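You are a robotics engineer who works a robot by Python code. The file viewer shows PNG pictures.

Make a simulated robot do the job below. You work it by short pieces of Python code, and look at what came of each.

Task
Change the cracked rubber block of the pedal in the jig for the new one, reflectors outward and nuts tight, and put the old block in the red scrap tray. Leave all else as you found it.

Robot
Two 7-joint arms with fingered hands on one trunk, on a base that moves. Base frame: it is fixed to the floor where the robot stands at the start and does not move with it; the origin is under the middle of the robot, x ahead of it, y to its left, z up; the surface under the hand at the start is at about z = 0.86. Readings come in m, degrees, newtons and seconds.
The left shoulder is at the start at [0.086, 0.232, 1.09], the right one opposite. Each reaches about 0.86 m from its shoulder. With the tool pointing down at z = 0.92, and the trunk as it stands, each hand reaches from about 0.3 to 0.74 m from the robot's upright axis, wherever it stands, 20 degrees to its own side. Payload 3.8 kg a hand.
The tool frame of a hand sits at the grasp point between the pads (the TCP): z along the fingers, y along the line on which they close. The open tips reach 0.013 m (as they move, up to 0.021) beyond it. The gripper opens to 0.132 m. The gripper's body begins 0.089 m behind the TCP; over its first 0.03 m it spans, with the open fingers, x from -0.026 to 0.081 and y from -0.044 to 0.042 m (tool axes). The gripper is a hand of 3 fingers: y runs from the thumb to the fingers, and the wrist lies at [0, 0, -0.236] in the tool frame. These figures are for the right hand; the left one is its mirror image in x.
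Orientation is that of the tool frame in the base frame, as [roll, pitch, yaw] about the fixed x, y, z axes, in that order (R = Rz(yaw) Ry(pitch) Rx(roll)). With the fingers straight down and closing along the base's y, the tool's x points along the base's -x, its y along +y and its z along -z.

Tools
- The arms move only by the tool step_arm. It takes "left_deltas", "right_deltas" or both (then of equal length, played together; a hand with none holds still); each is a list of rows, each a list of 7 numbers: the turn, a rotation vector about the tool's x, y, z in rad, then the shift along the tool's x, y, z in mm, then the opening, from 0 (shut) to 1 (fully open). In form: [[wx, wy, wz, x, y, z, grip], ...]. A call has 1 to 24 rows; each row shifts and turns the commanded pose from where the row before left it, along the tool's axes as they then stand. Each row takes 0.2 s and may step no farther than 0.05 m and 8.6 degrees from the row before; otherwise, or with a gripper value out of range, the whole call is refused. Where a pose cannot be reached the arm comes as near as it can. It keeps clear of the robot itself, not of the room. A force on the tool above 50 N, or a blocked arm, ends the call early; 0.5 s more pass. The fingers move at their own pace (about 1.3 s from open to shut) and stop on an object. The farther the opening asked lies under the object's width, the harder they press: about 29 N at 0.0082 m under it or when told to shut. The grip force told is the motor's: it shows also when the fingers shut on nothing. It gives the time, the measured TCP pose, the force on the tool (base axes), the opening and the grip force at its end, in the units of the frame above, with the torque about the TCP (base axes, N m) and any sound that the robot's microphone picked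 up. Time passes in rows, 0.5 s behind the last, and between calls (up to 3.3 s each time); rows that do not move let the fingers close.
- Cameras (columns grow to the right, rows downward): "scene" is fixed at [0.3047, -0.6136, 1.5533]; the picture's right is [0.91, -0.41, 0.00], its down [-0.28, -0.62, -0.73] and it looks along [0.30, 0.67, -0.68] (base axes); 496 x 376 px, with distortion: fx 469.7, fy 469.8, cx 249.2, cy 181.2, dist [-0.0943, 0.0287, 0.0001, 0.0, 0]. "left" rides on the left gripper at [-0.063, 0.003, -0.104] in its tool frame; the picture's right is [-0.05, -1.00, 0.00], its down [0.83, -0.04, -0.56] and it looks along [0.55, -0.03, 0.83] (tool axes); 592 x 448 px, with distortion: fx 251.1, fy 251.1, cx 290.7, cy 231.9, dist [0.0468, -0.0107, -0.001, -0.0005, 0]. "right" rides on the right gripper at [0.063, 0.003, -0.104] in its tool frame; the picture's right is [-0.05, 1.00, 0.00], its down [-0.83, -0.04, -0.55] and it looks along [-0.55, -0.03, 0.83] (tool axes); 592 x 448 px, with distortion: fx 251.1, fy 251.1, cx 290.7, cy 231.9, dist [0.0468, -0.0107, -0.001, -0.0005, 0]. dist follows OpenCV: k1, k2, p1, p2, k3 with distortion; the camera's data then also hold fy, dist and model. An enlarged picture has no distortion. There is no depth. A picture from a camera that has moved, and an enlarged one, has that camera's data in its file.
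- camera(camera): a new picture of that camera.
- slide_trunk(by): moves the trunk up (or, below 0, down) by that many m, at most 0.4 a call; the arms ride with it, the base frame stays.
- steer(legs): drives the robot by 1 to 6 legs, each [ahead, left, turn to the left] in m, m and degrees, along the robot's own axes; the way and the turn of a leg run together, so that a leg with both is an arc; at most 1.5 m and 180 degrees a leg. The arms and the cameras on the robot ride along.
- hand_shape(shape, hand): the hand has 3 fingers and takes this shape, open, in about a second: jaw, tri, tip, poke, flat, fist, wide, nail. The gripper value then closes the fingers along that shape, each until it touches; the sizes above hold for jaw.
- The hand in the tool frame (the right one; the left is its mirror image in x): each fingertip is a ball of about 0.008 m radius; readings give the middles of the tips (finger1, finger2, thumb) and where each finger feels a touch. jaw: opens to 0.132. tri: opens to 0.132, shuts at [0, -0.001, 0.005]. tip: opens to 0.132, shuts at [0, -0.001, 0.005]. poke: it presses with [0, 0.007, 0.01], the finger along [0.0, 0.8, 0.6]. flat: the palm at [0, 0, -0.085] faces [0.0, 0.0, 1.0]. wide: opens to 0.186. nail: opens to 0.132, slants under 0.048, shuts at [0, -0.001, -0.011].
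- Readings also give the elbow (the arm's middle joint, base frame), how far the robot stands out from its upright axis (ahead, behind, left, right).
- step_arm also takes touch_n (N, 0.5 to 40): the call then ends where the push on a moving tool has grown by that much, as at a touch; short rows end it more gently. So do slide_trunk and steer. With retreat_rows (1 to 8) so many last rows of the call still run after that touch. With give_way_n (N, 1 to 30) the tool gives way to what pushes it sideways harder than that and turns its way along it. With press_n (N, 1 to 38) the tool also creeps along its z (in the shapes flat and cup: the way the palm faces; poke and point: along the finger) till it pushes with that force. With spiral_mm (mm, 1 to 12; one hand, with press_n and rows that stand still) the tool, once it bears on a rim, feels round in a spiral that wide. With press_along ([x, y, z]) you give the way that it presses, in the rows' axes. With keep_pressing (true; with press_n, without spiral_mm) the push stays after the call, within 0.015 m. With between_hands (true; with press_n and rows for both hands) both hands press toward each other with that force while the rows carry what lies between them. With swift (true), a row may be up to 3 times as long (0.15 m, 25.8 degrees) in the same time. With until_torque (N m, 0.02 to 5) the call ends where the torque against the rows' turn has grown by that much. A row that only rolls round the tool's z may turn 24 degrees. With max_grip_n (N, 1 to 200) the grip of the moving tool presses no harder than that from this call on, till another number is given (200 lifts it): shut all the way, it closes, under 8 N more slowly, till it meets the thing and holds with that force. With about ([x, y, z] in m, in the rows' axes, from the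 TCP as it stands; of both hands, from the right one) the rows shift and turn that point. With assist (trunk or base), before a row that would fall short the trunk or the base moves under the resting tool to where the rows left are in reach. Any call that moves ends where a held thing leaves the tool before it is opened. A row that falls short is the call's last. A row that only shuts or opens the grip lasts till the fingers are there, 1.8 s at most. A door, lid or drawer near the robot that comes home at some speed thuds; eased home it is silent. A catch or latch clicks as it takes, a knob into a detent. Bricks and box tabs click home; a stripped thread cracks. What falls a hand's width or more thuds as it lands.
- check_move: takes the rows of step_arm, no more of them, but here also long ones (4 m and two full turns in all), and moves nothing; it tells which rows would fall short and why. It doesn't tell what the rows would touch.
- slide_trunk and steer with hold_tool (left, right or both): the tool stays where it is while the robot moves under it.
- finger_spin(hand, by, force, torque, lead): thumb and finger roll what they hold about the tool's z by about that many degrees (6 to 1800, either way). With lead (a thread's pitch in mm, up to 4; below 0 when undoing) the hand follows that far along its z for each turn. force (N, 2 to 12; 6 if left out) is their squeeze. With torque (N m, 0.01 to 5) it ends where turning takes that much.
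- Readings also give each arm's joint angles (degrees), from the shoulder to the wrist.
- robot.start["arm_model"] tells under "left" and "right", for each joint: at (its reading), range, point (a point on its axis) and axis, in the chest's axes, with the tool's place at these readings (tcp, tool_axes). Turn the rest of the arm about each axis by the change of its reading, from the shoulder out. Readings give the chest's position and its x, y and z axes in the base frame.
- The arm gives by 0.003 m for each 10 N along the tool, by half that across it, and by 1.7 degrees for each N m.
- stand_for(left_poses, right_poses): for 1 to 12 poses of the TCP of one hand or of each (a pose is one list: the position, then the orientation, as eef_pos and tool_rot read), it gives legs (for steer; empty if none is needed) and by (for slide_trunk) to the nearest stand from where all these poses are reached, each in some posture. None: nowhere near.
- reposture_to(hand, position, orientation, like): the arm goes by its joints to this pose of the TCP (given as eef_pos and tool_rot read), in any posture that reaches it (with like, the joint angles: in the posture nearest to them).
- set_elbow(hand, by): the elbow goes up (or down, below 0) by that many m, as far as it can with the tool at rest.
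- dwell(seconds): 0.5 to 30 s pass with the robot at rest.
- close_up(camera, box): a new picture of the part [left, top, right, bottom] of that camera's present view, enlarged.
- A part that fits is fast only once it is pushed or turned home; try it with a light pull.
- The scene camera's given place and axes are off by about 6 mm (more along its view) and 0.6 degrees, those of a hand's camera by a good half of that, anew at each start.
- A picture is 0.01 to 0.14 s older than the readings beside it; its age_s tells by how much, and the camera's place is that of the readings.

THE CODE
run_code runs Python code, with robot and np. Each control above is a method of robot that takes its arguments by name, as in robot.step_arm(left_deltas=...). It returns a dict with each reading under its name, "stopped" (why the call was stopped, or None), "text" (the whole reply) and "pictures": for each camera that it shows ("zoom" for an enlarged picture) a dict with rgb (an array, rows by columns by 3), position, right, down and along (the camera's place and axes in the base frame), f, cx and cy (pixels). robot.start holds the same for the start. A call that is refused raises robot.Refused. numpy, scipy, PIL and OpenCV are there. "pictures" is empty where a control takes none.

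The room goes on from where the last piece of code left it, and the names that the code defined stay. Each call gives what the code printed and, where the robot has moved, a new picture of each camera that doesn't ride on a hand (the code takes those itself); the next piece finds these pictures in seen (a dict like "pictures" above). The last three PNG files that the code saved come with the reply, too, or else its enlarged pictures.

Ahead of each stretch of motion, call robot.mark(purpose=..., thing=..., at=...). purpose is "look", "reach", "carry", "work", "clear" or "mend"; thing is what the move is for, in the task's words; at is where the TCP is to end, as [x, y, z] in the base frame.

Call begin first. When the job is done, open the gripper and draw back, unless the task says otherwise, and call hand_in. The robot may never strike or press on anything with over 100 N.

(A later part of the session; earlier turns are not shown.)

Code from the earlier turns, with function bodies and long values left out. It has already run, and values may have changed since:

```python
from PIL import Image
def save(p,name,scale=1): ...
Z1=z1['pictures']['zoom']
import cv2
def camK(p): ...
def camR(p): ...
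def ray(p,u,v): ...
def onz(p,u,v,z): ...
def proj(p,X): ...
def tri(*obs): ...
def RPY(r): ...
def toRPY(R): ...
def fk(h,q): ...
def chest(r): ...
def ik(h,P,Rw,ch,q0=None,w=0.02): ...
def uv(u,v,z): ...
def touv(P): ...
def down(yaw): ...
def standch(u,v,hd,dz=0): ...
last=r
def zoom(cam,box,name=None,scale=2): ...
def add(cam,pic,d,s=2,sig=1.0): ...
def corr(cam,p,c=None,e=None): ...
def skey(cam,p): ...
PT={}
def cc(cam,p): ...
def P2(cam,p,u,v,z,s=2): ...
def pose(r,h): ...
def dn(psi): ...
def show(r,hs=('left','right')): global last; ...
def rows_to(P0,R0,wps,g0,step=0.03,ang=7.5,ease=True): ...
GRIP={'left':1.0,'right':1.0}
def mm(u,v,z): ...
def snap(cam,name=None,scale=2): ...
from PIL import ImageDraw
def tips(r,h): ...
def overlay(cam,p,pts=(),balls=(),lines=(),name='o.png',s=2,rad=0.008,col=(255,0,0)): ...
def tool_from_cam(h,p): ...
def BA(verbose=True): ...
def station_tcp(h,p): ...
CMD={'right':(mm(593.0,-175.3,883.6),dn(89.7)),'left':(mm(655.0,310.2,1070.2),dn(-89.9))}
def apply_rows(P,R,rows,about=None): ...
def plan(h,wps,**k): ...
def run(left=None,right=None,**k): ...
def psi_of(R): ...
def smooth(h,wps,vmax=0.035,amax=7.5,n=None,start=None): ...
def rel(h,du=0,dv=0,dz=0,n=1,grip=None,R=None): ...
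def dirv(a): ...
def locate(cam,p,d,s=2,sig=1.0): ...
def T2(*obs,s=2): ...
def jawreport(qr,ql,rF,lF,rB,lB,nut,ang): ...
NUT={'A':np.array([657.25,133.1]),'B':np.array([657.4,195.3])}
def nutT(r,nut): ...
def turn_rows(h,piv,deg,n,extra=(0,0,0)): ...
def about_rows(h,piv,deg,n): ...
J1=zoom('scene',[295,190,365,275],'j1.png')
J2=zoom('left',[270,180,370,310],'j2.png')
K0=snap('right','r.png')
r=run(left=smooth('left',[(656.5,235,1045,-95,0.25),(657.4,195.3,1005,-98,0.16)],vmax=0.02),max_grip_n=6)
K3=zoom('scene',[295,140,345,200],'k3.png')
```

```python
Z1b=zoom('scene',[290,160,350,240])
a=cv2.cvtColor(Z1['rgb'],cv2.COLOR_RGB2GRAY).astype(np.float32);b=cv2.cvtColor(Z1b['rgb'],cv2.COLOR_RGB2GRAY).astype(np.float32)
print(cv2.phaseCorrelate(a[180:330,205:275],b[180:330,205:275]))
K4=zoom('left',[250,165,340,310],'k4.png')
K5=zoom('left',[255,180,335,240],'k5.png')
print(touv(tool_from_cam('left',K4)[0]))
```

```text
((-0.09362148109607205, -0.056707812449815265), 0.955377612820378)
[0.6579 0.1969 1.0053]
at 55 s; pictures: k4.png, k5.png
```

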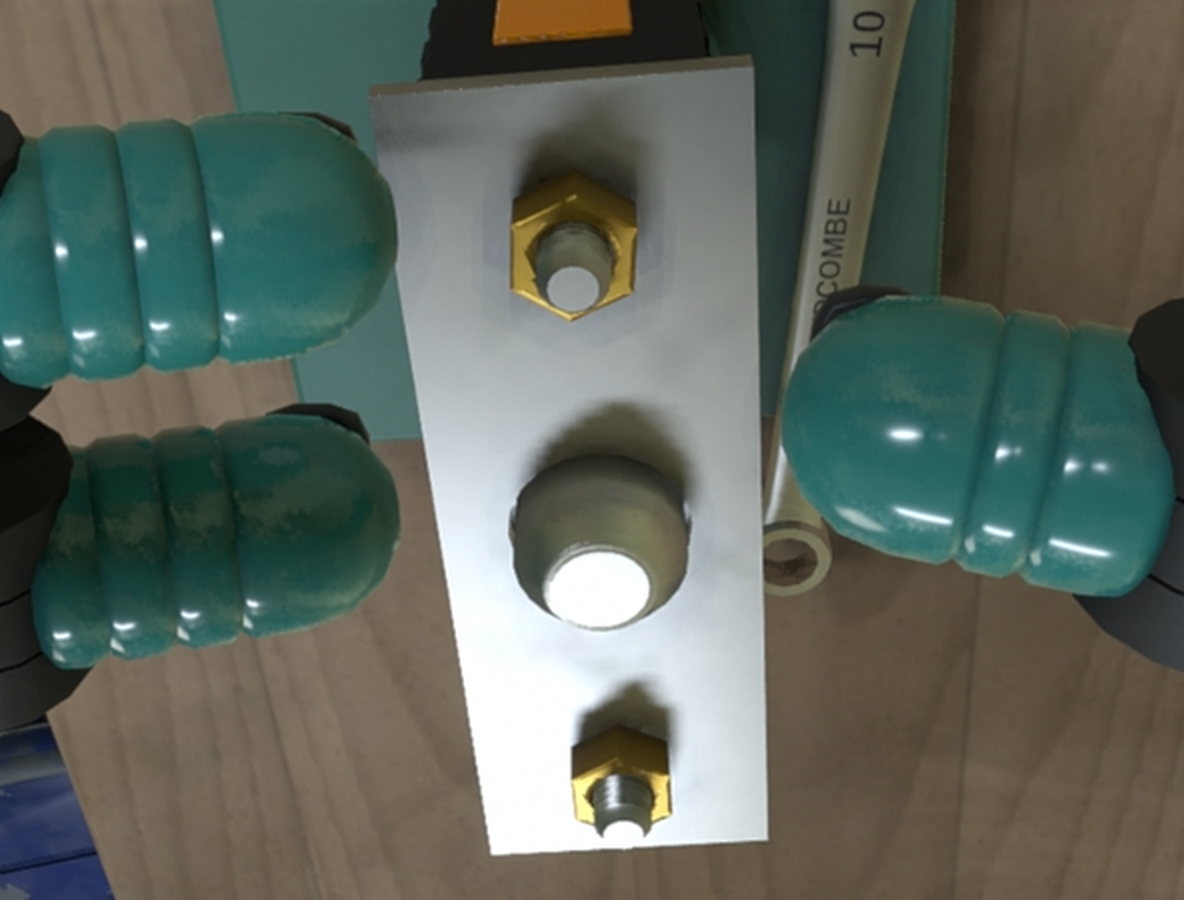

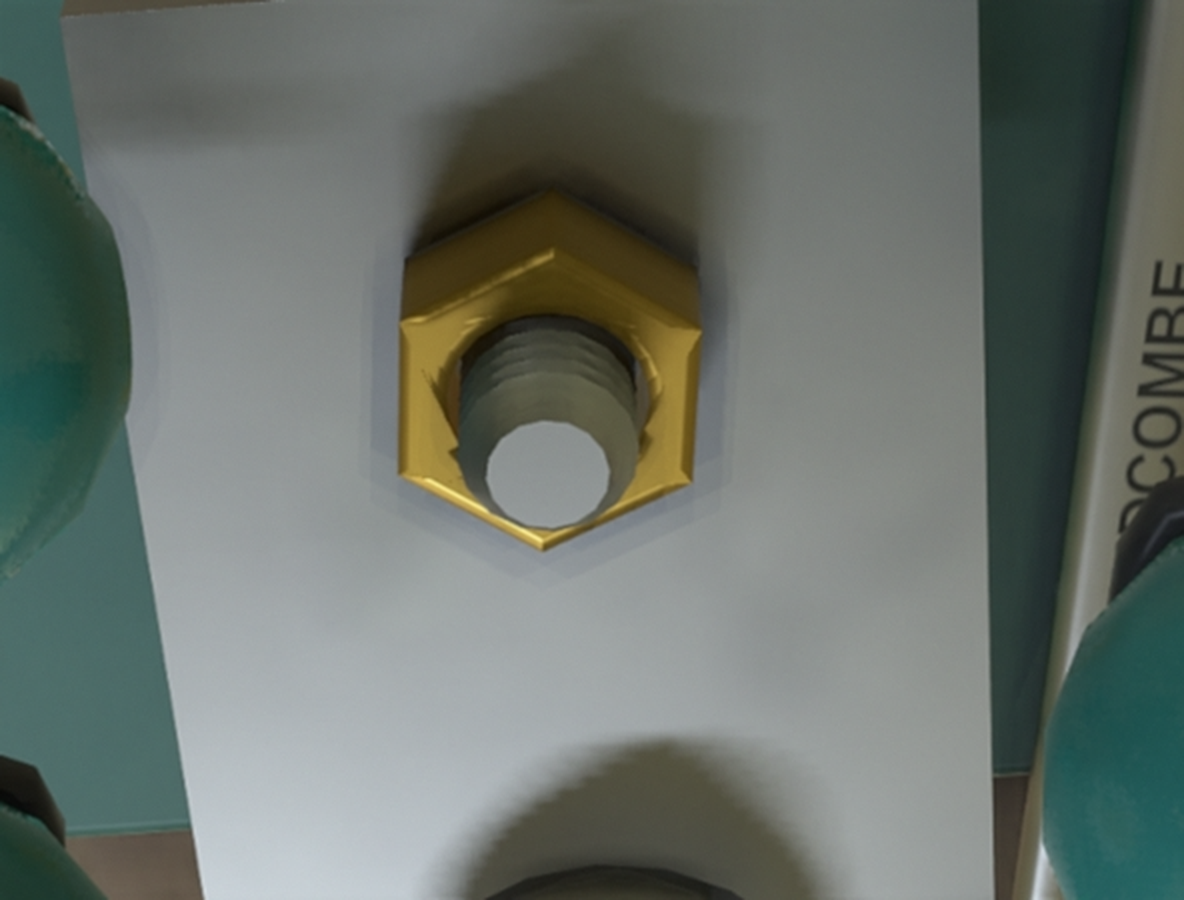

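```python
add('left',K4,dict(pFL=(370,98),pBL=(753,66),pBR=(768,840),pFR=(490,855),sB=(573,289),sA=(624,835),dome=(597,589)))
BA(['sA','sB','pFL','dome'])
print(touv(station_tcp('left',K4)[0])*1000)
CMD['left']=(mm(657.6,196.4,1005.4),CMD['left'][1])
robot.mark(purpose='reach',thing='nut over the good block',at=list(mm(603.8,181.7,1002)))
r=run(left=smooth('left',[(648,194,1016,-96,0.42),(606,182,1016,-90,0.6),(603.8,181.7,1006,-90,0.6)],vmax=0.02))
print(r['left_fingertips'])
M0=zoom('left',[250,130,480,300],'m0.png');M1=zoom('scene',[295,140,345,200],'m1.png')
```

```text
rms 0.44 []
left [-0.7  1.6  6. ] [-0.48  0.07  0.11] +- [0.6 0.6 0.8] [0.07 0.07 0.07]
right [-2.5  0.8  2.2] [-0.12 -0.37  0.  ] +- [0.5 0.6 0.6] [0.09 0.09 0.09]
scene [-2.5  0.5 -7.1] [0.63 0.03 0.64] +- [3.  3.3 1.6] [0.22 0.2  0.13]
dome [657.3 164.2 999.1] [0.4 0.4 0.7]
pFL [642.7 208.4 990.5] [0.5 0.5 0.7]
sA [ 657.2  133.1 1000.1] [0.4 0.4 0.7]
sB [ 657.5  195.3 1000.1] [0.4 0.5 0.7]
[ 657.4662  196.7587 1005.6091]
t 56.7 stopped: None
left [ 604.   181.1 1005.6] psi -90.3 tiltuv [-0.2  0.4] F [ 0.  -0.9  0.1] M [ 0.    0.   -0.01] w 0.0792 gf 0.0 q [144  59 -91 110 -60  85  78]
  > left joints allow a turn about the tool's z of: [260.0, -110.0]
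   cmd left [ 603.8  181.7 1006. ] meas-cmd [ 0.2 -0.6 -0.4]
[[-0.012, 0.0472, 0.0054], [0.013, 0.0471, 0.0055], [0.0002, -0.0481, 0.0044]]
at 57 s; pictures: scene, m0.png, m1.png
```

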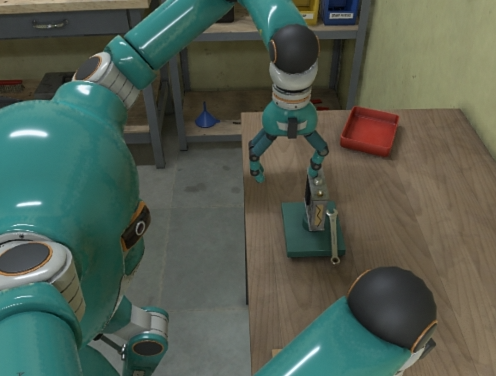

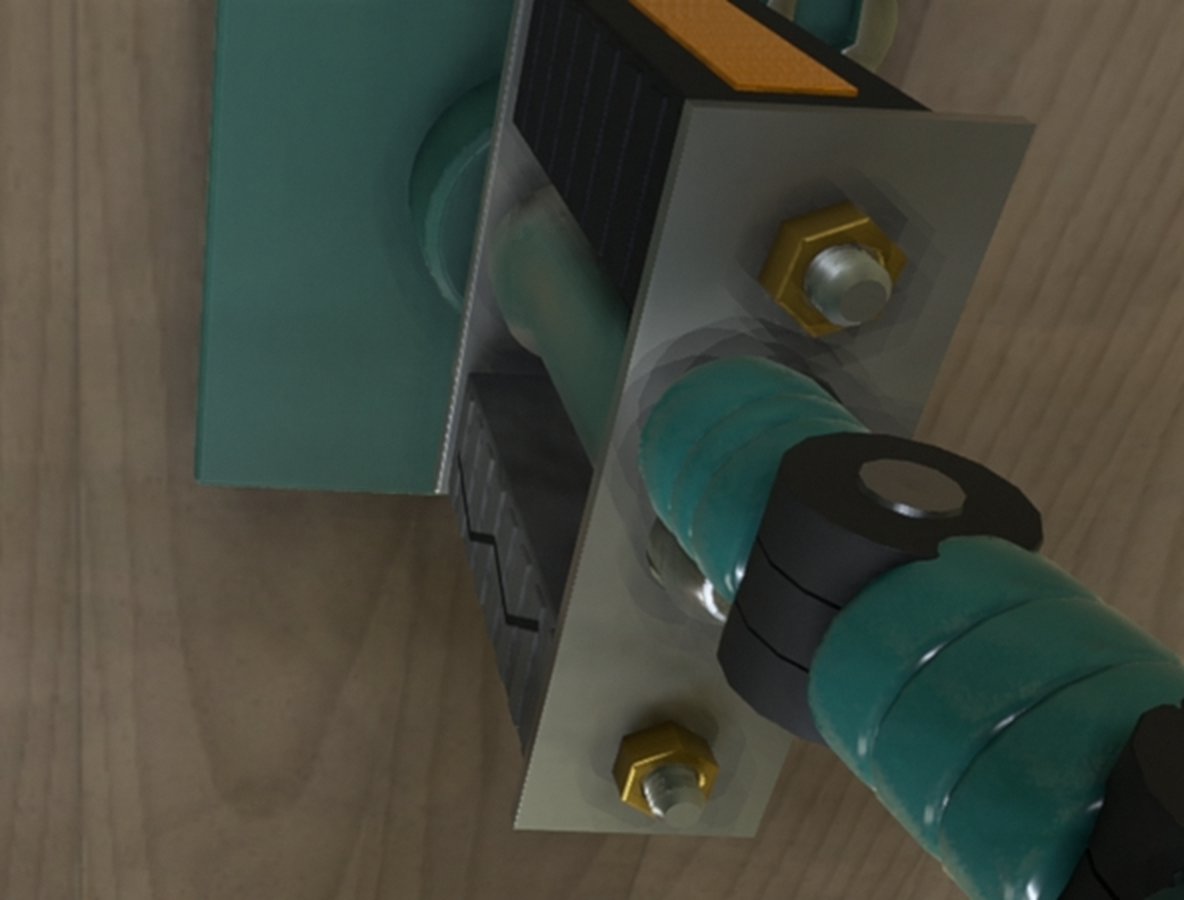

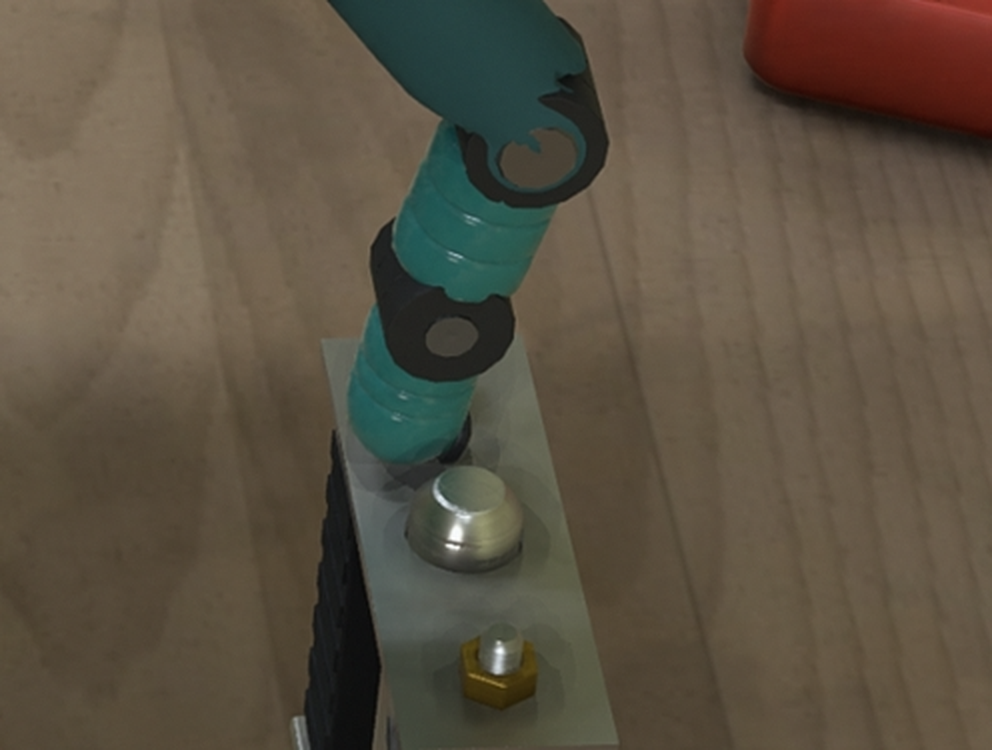

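```python
before=CMD['left']
r=run(left=rel('left',0,0,-6,6),touch_n=1.5)
print(r['left_fingertips'])
M0=zoom('left',[340,130,460,260],'m0.png')
print(touv(tool_from_cam('left',M0)[0])*1000)
```

```text
t 58.0 stopped: stopped in row 4 (left hand): the force on the tool changed by as much as was asked; the commanded pose now lies on the row's line, as far along as the tool got
left [ 602.8  180.3 1004. ] psi -90.4 tiltuv [-0.2  0.4] F [0.5 0.1 1.1] M [-0.02  0.    0.  ] w 0.0792 gf 0.1 q [144  59 -91 110 -60  85  78]
  > left joints allow a turn about the tool's z of: [260.0, -110.0]
  > stopped in row 4 (left hand): the force on the tool changed by as much as was asked; the commanded pose now lies on the row's line, as far along as the tool got
[[-0.012, 0.0472, 0.0054], [0.013, 0.0471, 0.0055], [-0.0008, -0.0487, 0.0043]]
[ 604.7291  180.7625 1004.3093]
at 58 s; pictures: scene, m0.png
```

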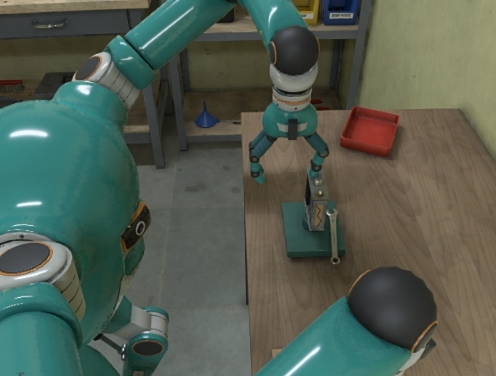

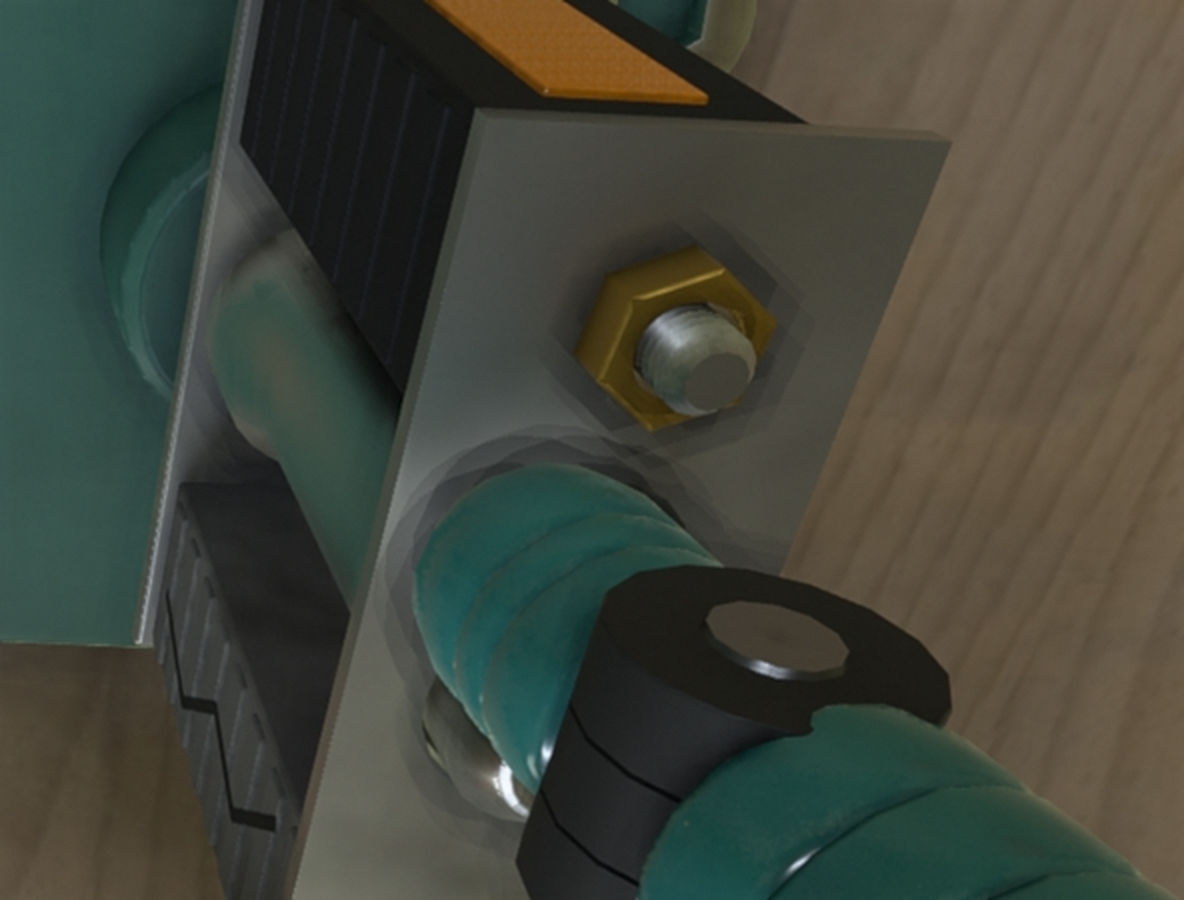

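```python
ql=locate('left',M0,dict(sB=(718,382),pFL=(485,112),pBL=(951,144)))
P,R=station_tcp('left',M0);print(touv(P)*1000,psi_of(R))
THB=np.array([0,-0.0486,0.0042])
th=P+R@THB;print('thumb',touv(th)*1000)
overlay('left',M0,pts=[th],balls=[th],name='o1.png',rad=0.0078)
M1=zoom('scene',[295,150,340,195]);overlay('scene',M1,pts=[th,PT['sA'],PT['dome']],balls=[th],name='o2.png',rad=0.0078)
```

```text
locate left 2.54 [-1.61 -0.47 -1.18]
[ 603.3818  179.7041 1003.1266] -90.23433826558293
thumb [651.9701 179.5317 998.797 ]
at 58 s; pictures: o1.png, o2.png
```

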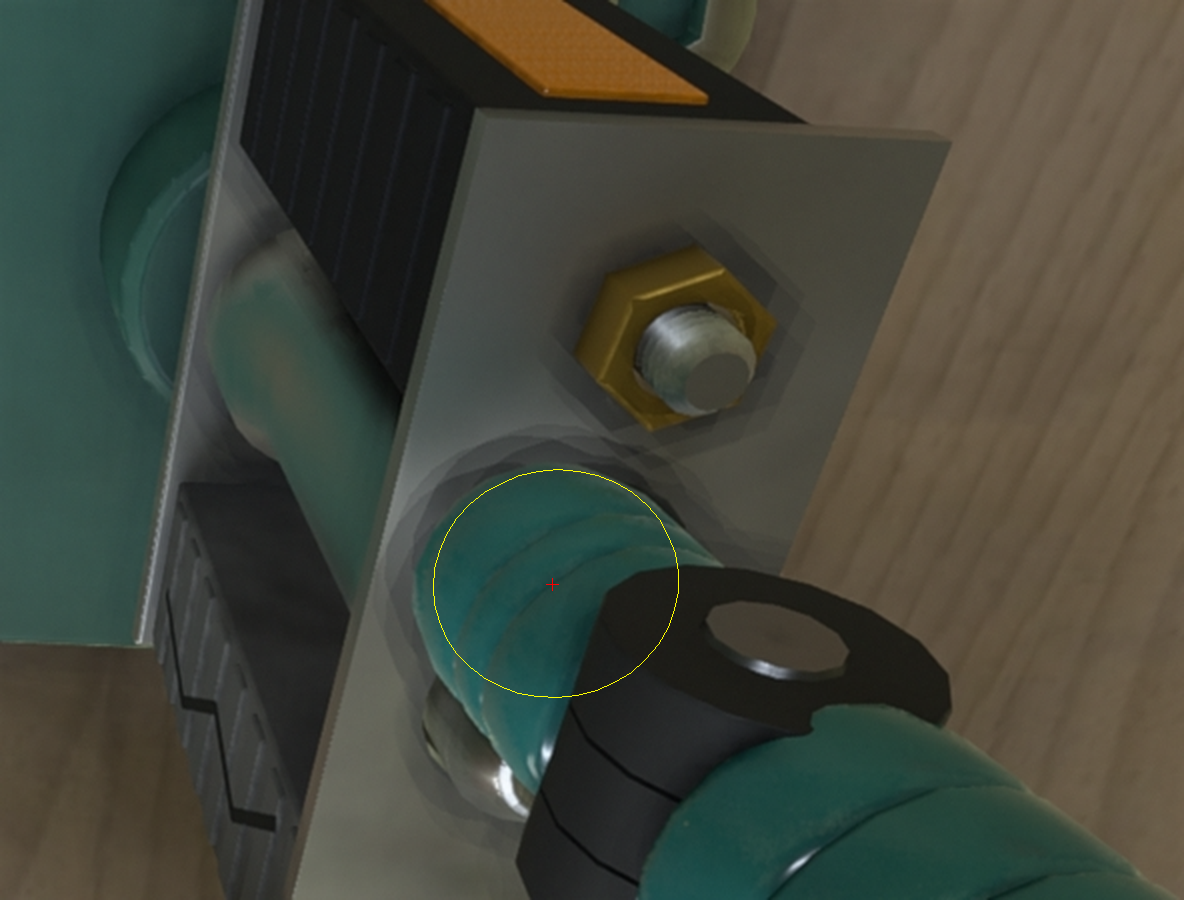

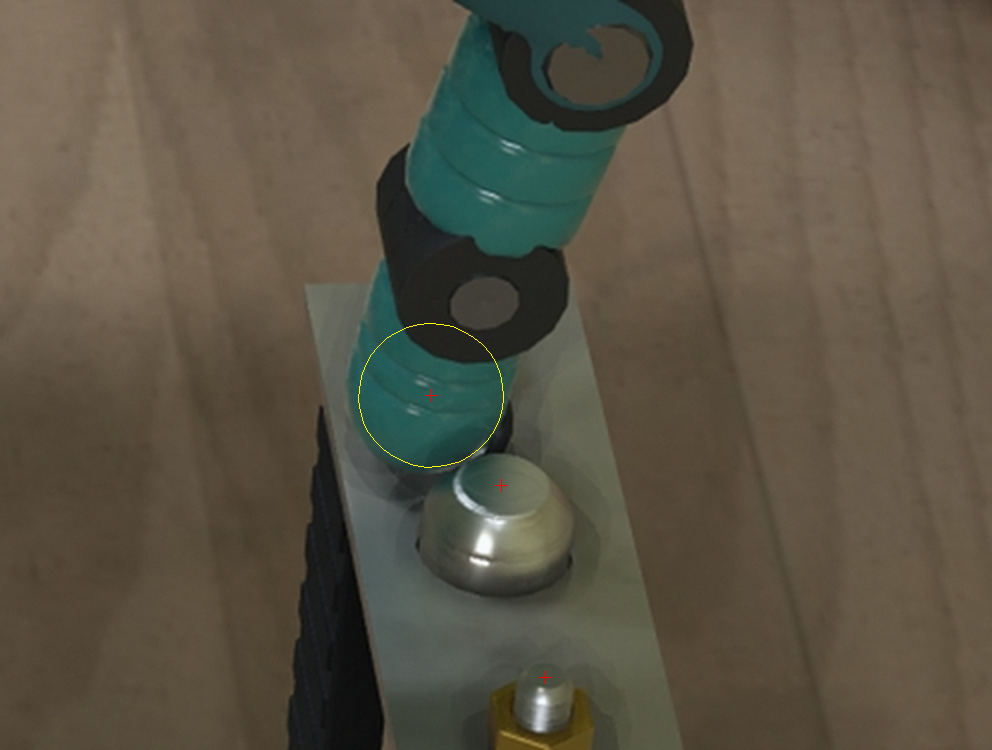

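```python
CMD['left']=(mm(603.6,180.4,1003.7),dn(-90.1))
def orbit_wps(nut,a0,a1,rho,z0,z1,rclear=17.5,half=100,step=25,face=0):
    """ball positions round the nut from angle a0 to a1 (deg, table frame); pad touches within +-half of 'face'"""
    sgn=np.sign(a1-a0);marks=list(np.arange(-half,half+1,step))+[half+35,180,360-half-35]
    al=sorted({m+360*k+face for m in marks for k in range(-12,13)})
    al=[a for a in al if min(a0,a1)-1e-6<=a<=max(a0,a1)+1e-6 and abs(a-a0)>1e-6]
    if sgn<0: al=al[::-1]
    out=[]
    for a in al:
        w=(a-face+180)%360-180;rr_=rho if abs(w)<=half else rclear
        out.append(np.r_[np.array(nut)+rr_*dirv(a),z0+(z1-z0)*(a-a0)/(a1-a0)])
    return out
def ball_rows(h,balls,tb=None):
    P,R=CMD[h];tb=THB if tb is None else tb
    return rows_to(P,R,[(mm(*b)-R@tb,R,GRIP[h],1.0) for b in balls],GRIP[h])
robot.mark(purpose='work',thing='run the nut over the good block up its stud',at=list(mm(606,210,1004)))
wp=orbit_wps(NUT['B'],-110,135,11.2,999.6,999.8)
r=run(left=ball_rows('left',wp[:5]),touch_n=14)
M0=zoom('left',[330,140,450,270],'m0.png')
```

```text
t 59.5 stopped: None
left [ 619.9  195.  1003.8] psi -90.4 tiltuv [-0.2  0.4] F [ 1.5 -0.6  0.8] M [ 0.02 -0.01 -0.02] w 0.0796 gf 0.1 q [143  61 -91 108 -61  86  75]
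  > left_touch: [-, -, [-0.0011, -0.0433, 0.0083]]
  > left joints allow a turn about the tool's z of: [250.0, -110.0]
   cmd left [ 620.   195.4 1003.9] meas-cmd [-0.1 -0.4 -0.1]
at 60 s; pictures: scene, m0.png
```

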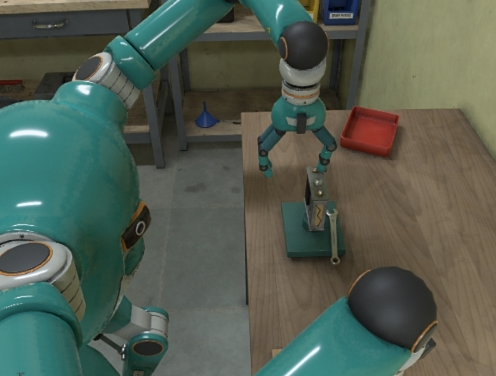

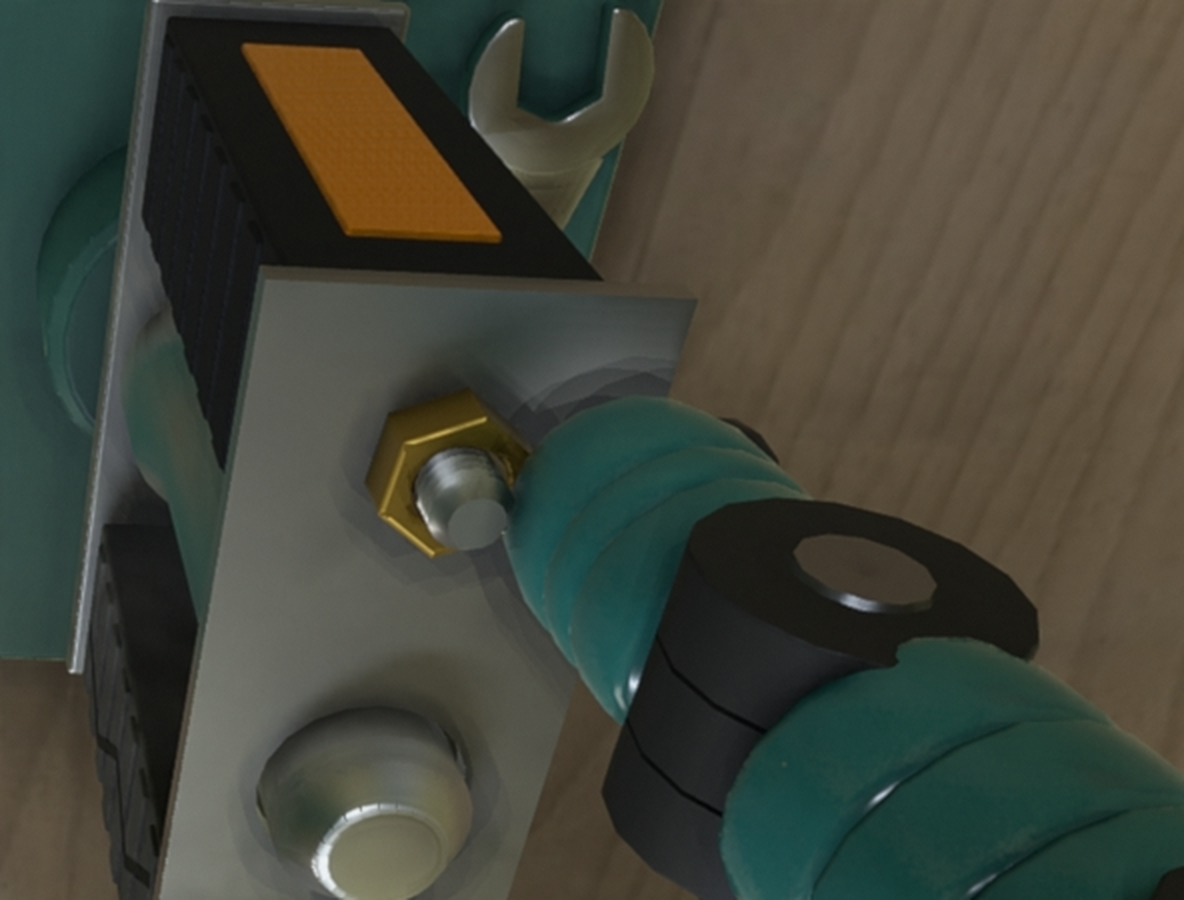

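```python
wp=orbit_wps(NUT['B'],0,360+135,11.0,999.6,999.8);print(len(wp))
r=run(left=ball_rows('left',wp),touch_n=14)
M0=zoom('left',[340,190,470,300],'m0.png');M1=zoom('scene',[295,155,340,200],'m1.png')
```

```text
17
t 64.6 stopped: None
left [ 595.8  207.8 1004.6] psi -90.4 tiltuv [-0.2  0.4] F [0.1 0.  0.1] M [-0.01 -0.02  0.  ] w 0.0789 gf 0.1 q [144  64 -90 114 -60  86  77]
  > left joints allow a turn about the tool's z of: [260.0, -110.0]
   cmd left [ 596.4  207.8 1004. ] meas-cmd [-0.6  0.1  0.6]
at 65 s; pictures: scene, m0.png, m1.png
```

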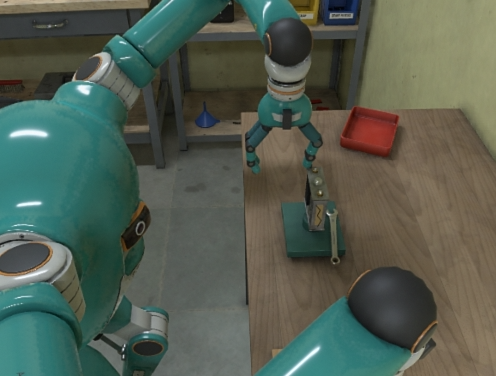

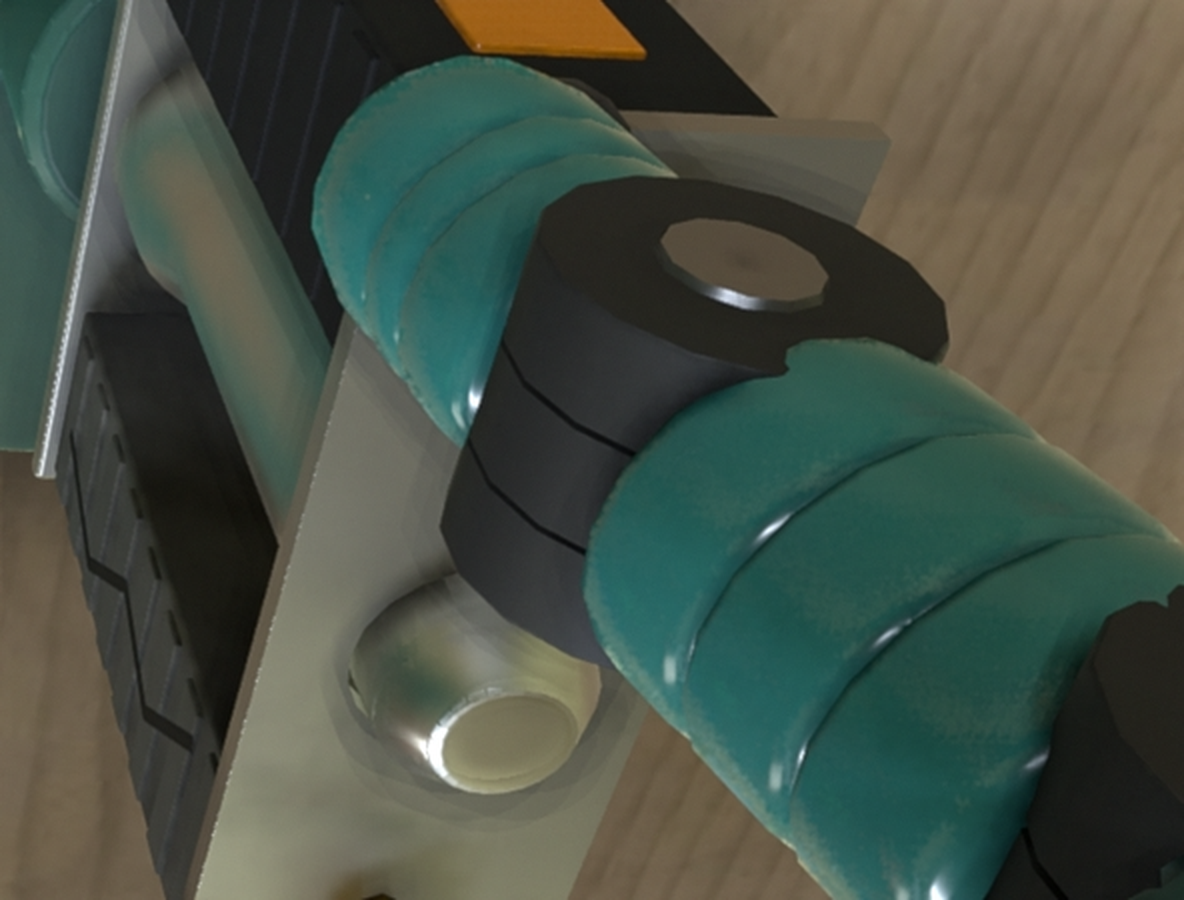

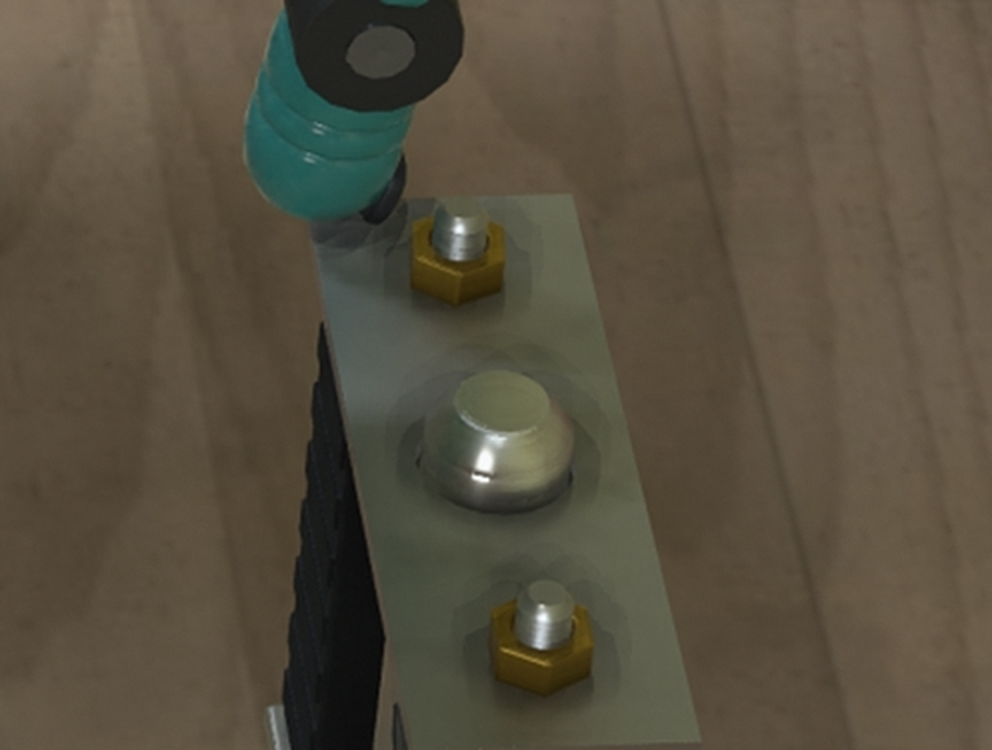

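```python
def hexlines(nut,z0,ang,h=4.9,r=5.77):
    v=[np.array(nut)+r*dirv(ang+60*k) for k in range(7)]
    return [[mm(*p,z0+h) for p in v],[mm(*p,z0) for p in v]]+[[mm(*p,z0),mm(*p,z0+h)] for p in v[:6]]
def crop_overlay(cam,p,lines,pts=(),name='o1.png',s=4,pad=40):
    q=cc(cam,p);im=Image.fromarray(p['rgb']).resize((p['rgb'].shape[1]*s,p['rgb'].shape[0]*s),Image.LANCZOS);raw=im.copy();d=ImageDraw.Draw(im)
    T=lambda X:(proj(q,X)+.5)*s-.5
    al=np.vstack([T(np.array(l)) for l in lines]+[T(X) for X in pts])
    for ln in lines: d.line([tuple(x) for x in T(np.array(ln))],fill=(255,0,0))
    for X in pts:
        u,v=T(X)[0];d.line([u-6,v,u+6,v],fill=(0,255,255));d.line([u,v-6,u,v+6],fill=(0,255,255))
    box=[int(al[:,0].min()-pad),int(al[:,1].min()-pad),int(al[:,0].max()+pad),int(al[:,1].max()+pad)]
    a,b=raw.crop(box),im.crop(box);o=Image.new('RGB',(a.width*2,a.height));o.paste(a,(0,0));o.paste(b,(a.width,0))
    k=min(1200/o.width,900/o.height);o.resize((int(o.width*k),int(o.height*k)),Image.LANCZOS).save(name)
crop_overlay('scene',M1,hexlines(NUT['B'],990.6,21),[PT['sB']],'o1.png')
crop_overlay('scene',K3,hexlines(NUT['B'],990.6,21),[PT['sB']],'o2.png')
```

```text
at 65 s; pictures: o1.png, o2.png
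```

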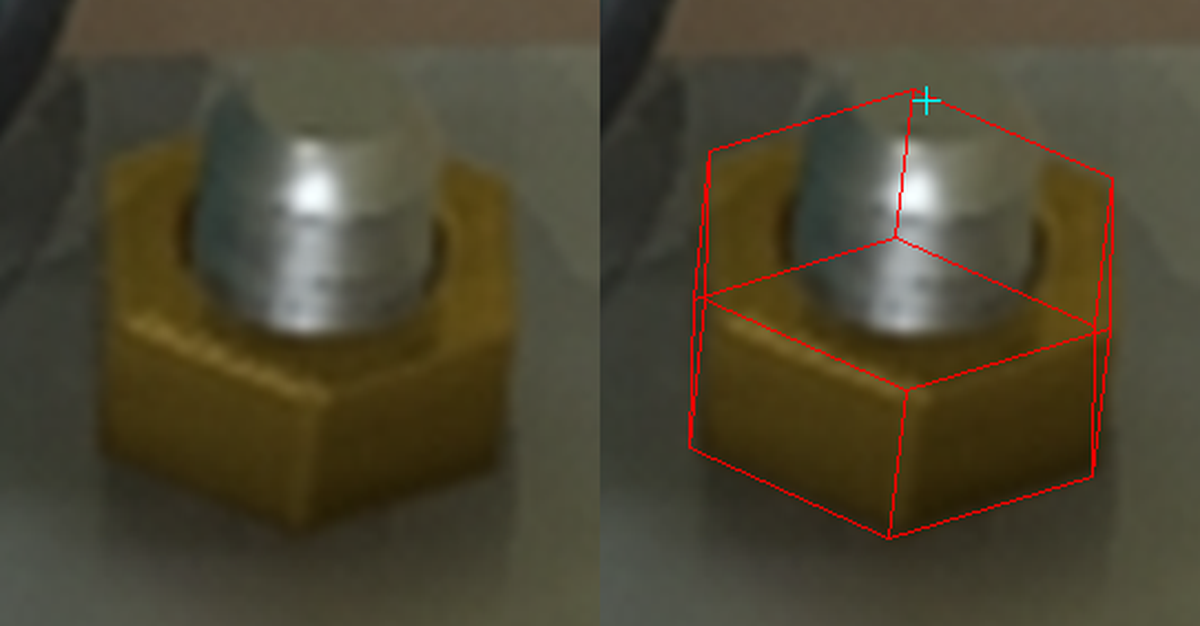

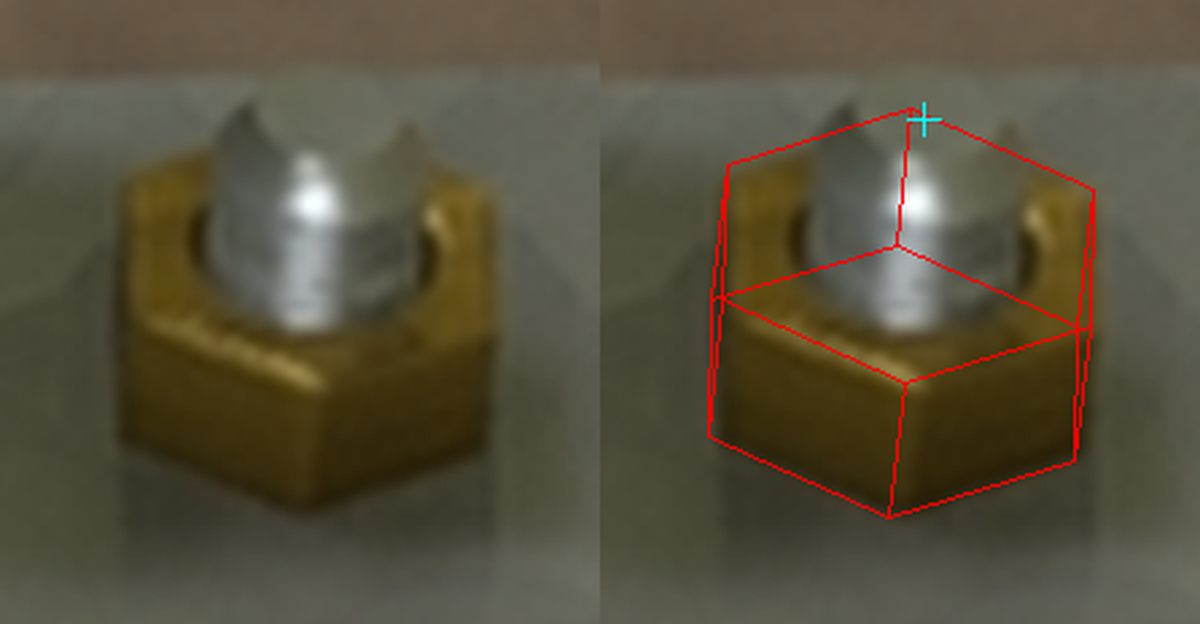

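```python
wp=[np.r_[NUT['B']+17.5*dirv(180),998.8],np.r_[NUT['B']+17.0*dirv(225),998.0],np.r_[NUT['B']+13.5*dirv(250),998.0]]
r=run(left=ball_rows('left',wp)+[[0]*6+[0.6]]*2,touch_n=14)
print(r['left_fingertips'])
```

```text
t 66.9 stopped: None
left [ 604.   180.8 1002.7] psi -90.2 tiltuv [0.2 0.2] F [-0.7 -0.1  4.2] M [-0.02 -0.15 -0.03] w 0.0788 gf 0.1 q [143  59 -90 110 -61  85  79]
  > left_mean force: [-0.81, 0.1, 3.32]
  > left_touch: [-, -, [0.0027, -0.0539, 0.0133]]
  > right_mean force: [0.12, 0.07, 0.39]
  > left joints allow a turn about the tool's z of: [260.0, -110.0]
   cmd left [ 604.2  182.7 1002.2] meas-cmd [-0.2 -1.9  0.5]
[[-0.012, 0.0472, 0.0054], [0.013, 0.0471, 0.0055], [0.0001, -0.0489, 0.0029]]
at 67 s; pictures: scene
```

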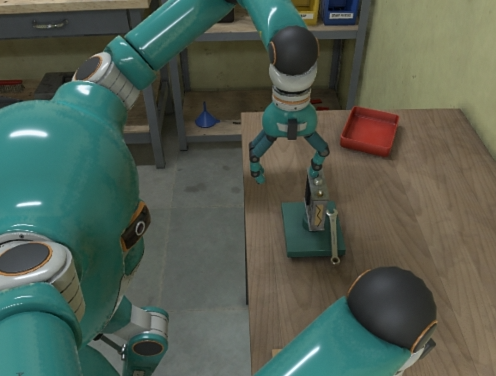

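```python
THB=np.array([0,-0.0752,0.0042])
P,R=CMD['left']
b=np.r_[NUT['B']+14.5*dirv(255),1000.5]
rows=rows_to(P,R,[(mm(*b)-R@THB,R,1.0,0.007)],GRIP['left'])
r=run(left=rows)
wp=[np.r_[NUT['B']+12.0*dirv(-100),998.2]]+orbit_wps(NUT['B'],-100,0,10.2,998.1,998.1)
r=run(left=ball_rows('left',wp),touch_n=14)
print(r['left_fingertips'])
M1=zoom('scene',[295,155,340,200],'m1.png');M0=zoom('left',[370,140,490,270],'m0.png')
```

```text
t 68.2 stopped: None
left [ 578.8  181.3 1005.3] psi -90.3 tiltuv [-0.1  0.2] F [ 0.1 -0.5  0.1] M [-0.01 -0.02  0.01] w 0.1312 gf 0.0 q [144  60 -89 115 -60  84  82]
  > left joints allow a turn about the tool's z of: [260.0, -100.0]
   cmd left [ 578.4  181.4 1004.7] meas-cmd [ 0.3 -0.1  0.6]
t 69.7 stopped: None
left [ 593.9  196.2 1002.3] psi -90.4 tiltuv [0.  0.2] F [ 1.3 -1.4  0.3] M [-0.03 -0.04 -0.06] w 0.1313 gf 0.1 q [143  62 -89 114 -61  85  79]
  > left_touch: [-, -, [-0.0006, -0.0706, 0.0069]]
  > left joints allow a turn about the tool's z of: [260.0, -100.0]
   cmd left [ 592.4  195.4 1002.3] meas-cmd [1.5 0.8 0. ]
[[-0.0122, 0.0746, 0.0056], [0.0122, 0.0737, 0.0058], [0.0, -0.0769, 0.0032]]
at 70 s; pictures: scene, m1.png, m0.png
```

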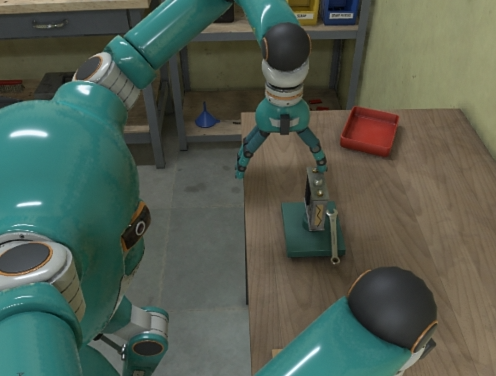

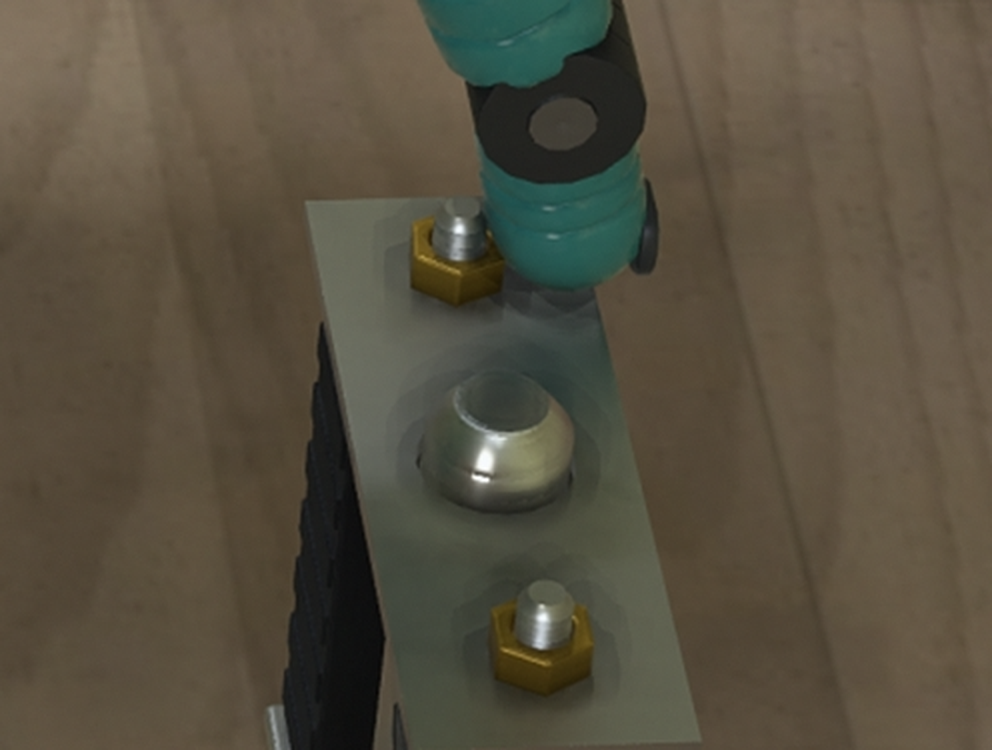

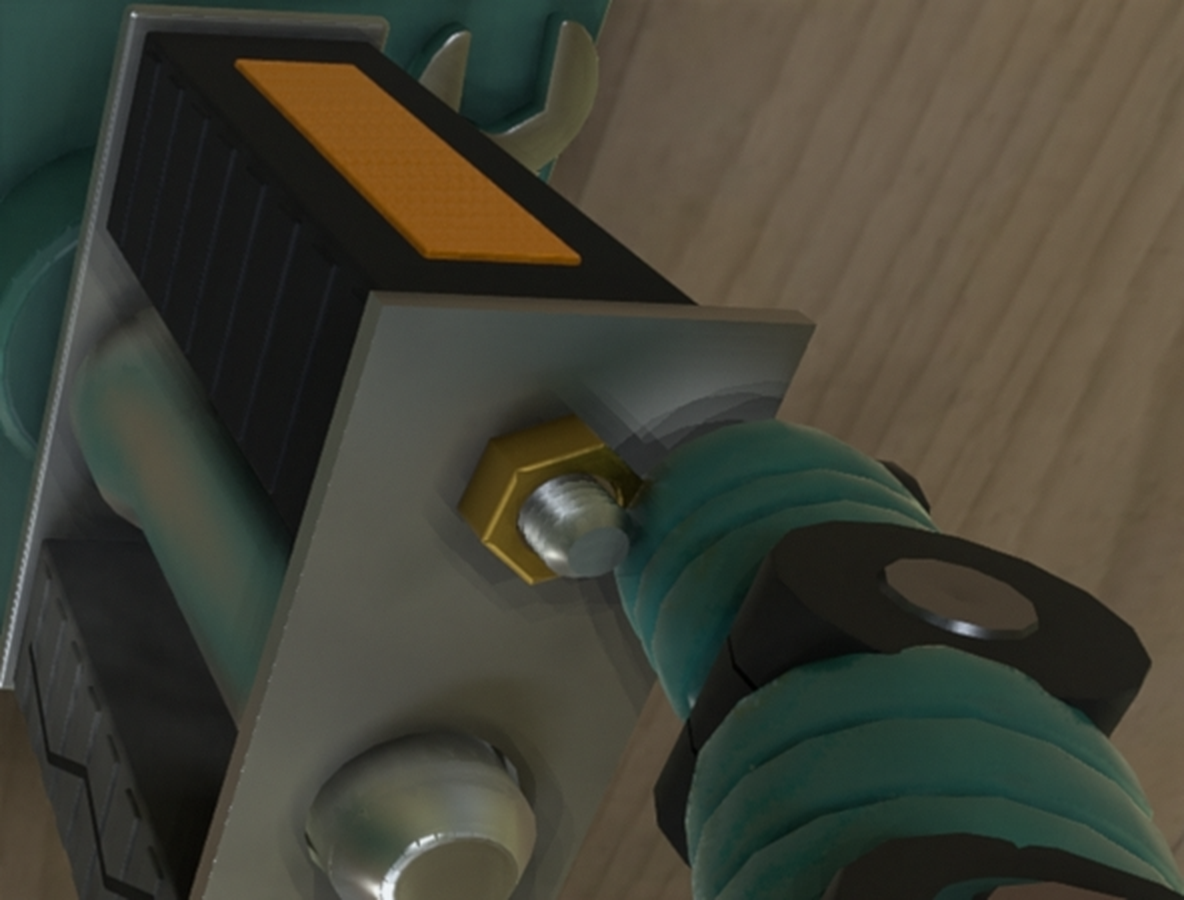

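```python
B=NUT['B']
wp=[np.r_[B+[5.0,0],997.9],np.r_[B+[4.8,3.0],997.9]]
r=run(left=ball_rows('left',wp)+[[0]*6+[1.0]]*2,touch_n=16)
print(r['left_fingertips'])
M1=zoom('scene',[295,155,340,200],'m1.png');M0=zoom('left',[370,140,490,270],'m0.png')
```

```text
t 71.0 stopped: None
left [ 588.9  198.2 1003.5] psi -90.2 tiltuv [0.4 0.2] F [ 5.3 -0.2  3. ] M [-0.01 -0.27  0.01] w 0.132 gf 0.1 q [145  63 -91 115 -60  84  80]
  > left_mean force: [3.99, -2.33, 2.62]
  > left_touch: [-, -, [0.0007, -0.0733, 0.0067]]
  > right_mean force: [-0.01, 0.21, -0.06]
  > left joints allow a turn about the tool's z of: [260.0, -100.0]
   cmd left [ 587.   198.4 1002.1] meas-cmd [ 1.9 -0.2  1.4]
[[-0.0122, 0.0746, 0.0056], [0.0122, 0.0737, 0.0058], [0.0, -0.0769, 0.0032]]
at 71 s; pictures: scene, m1.png, m0.png
```

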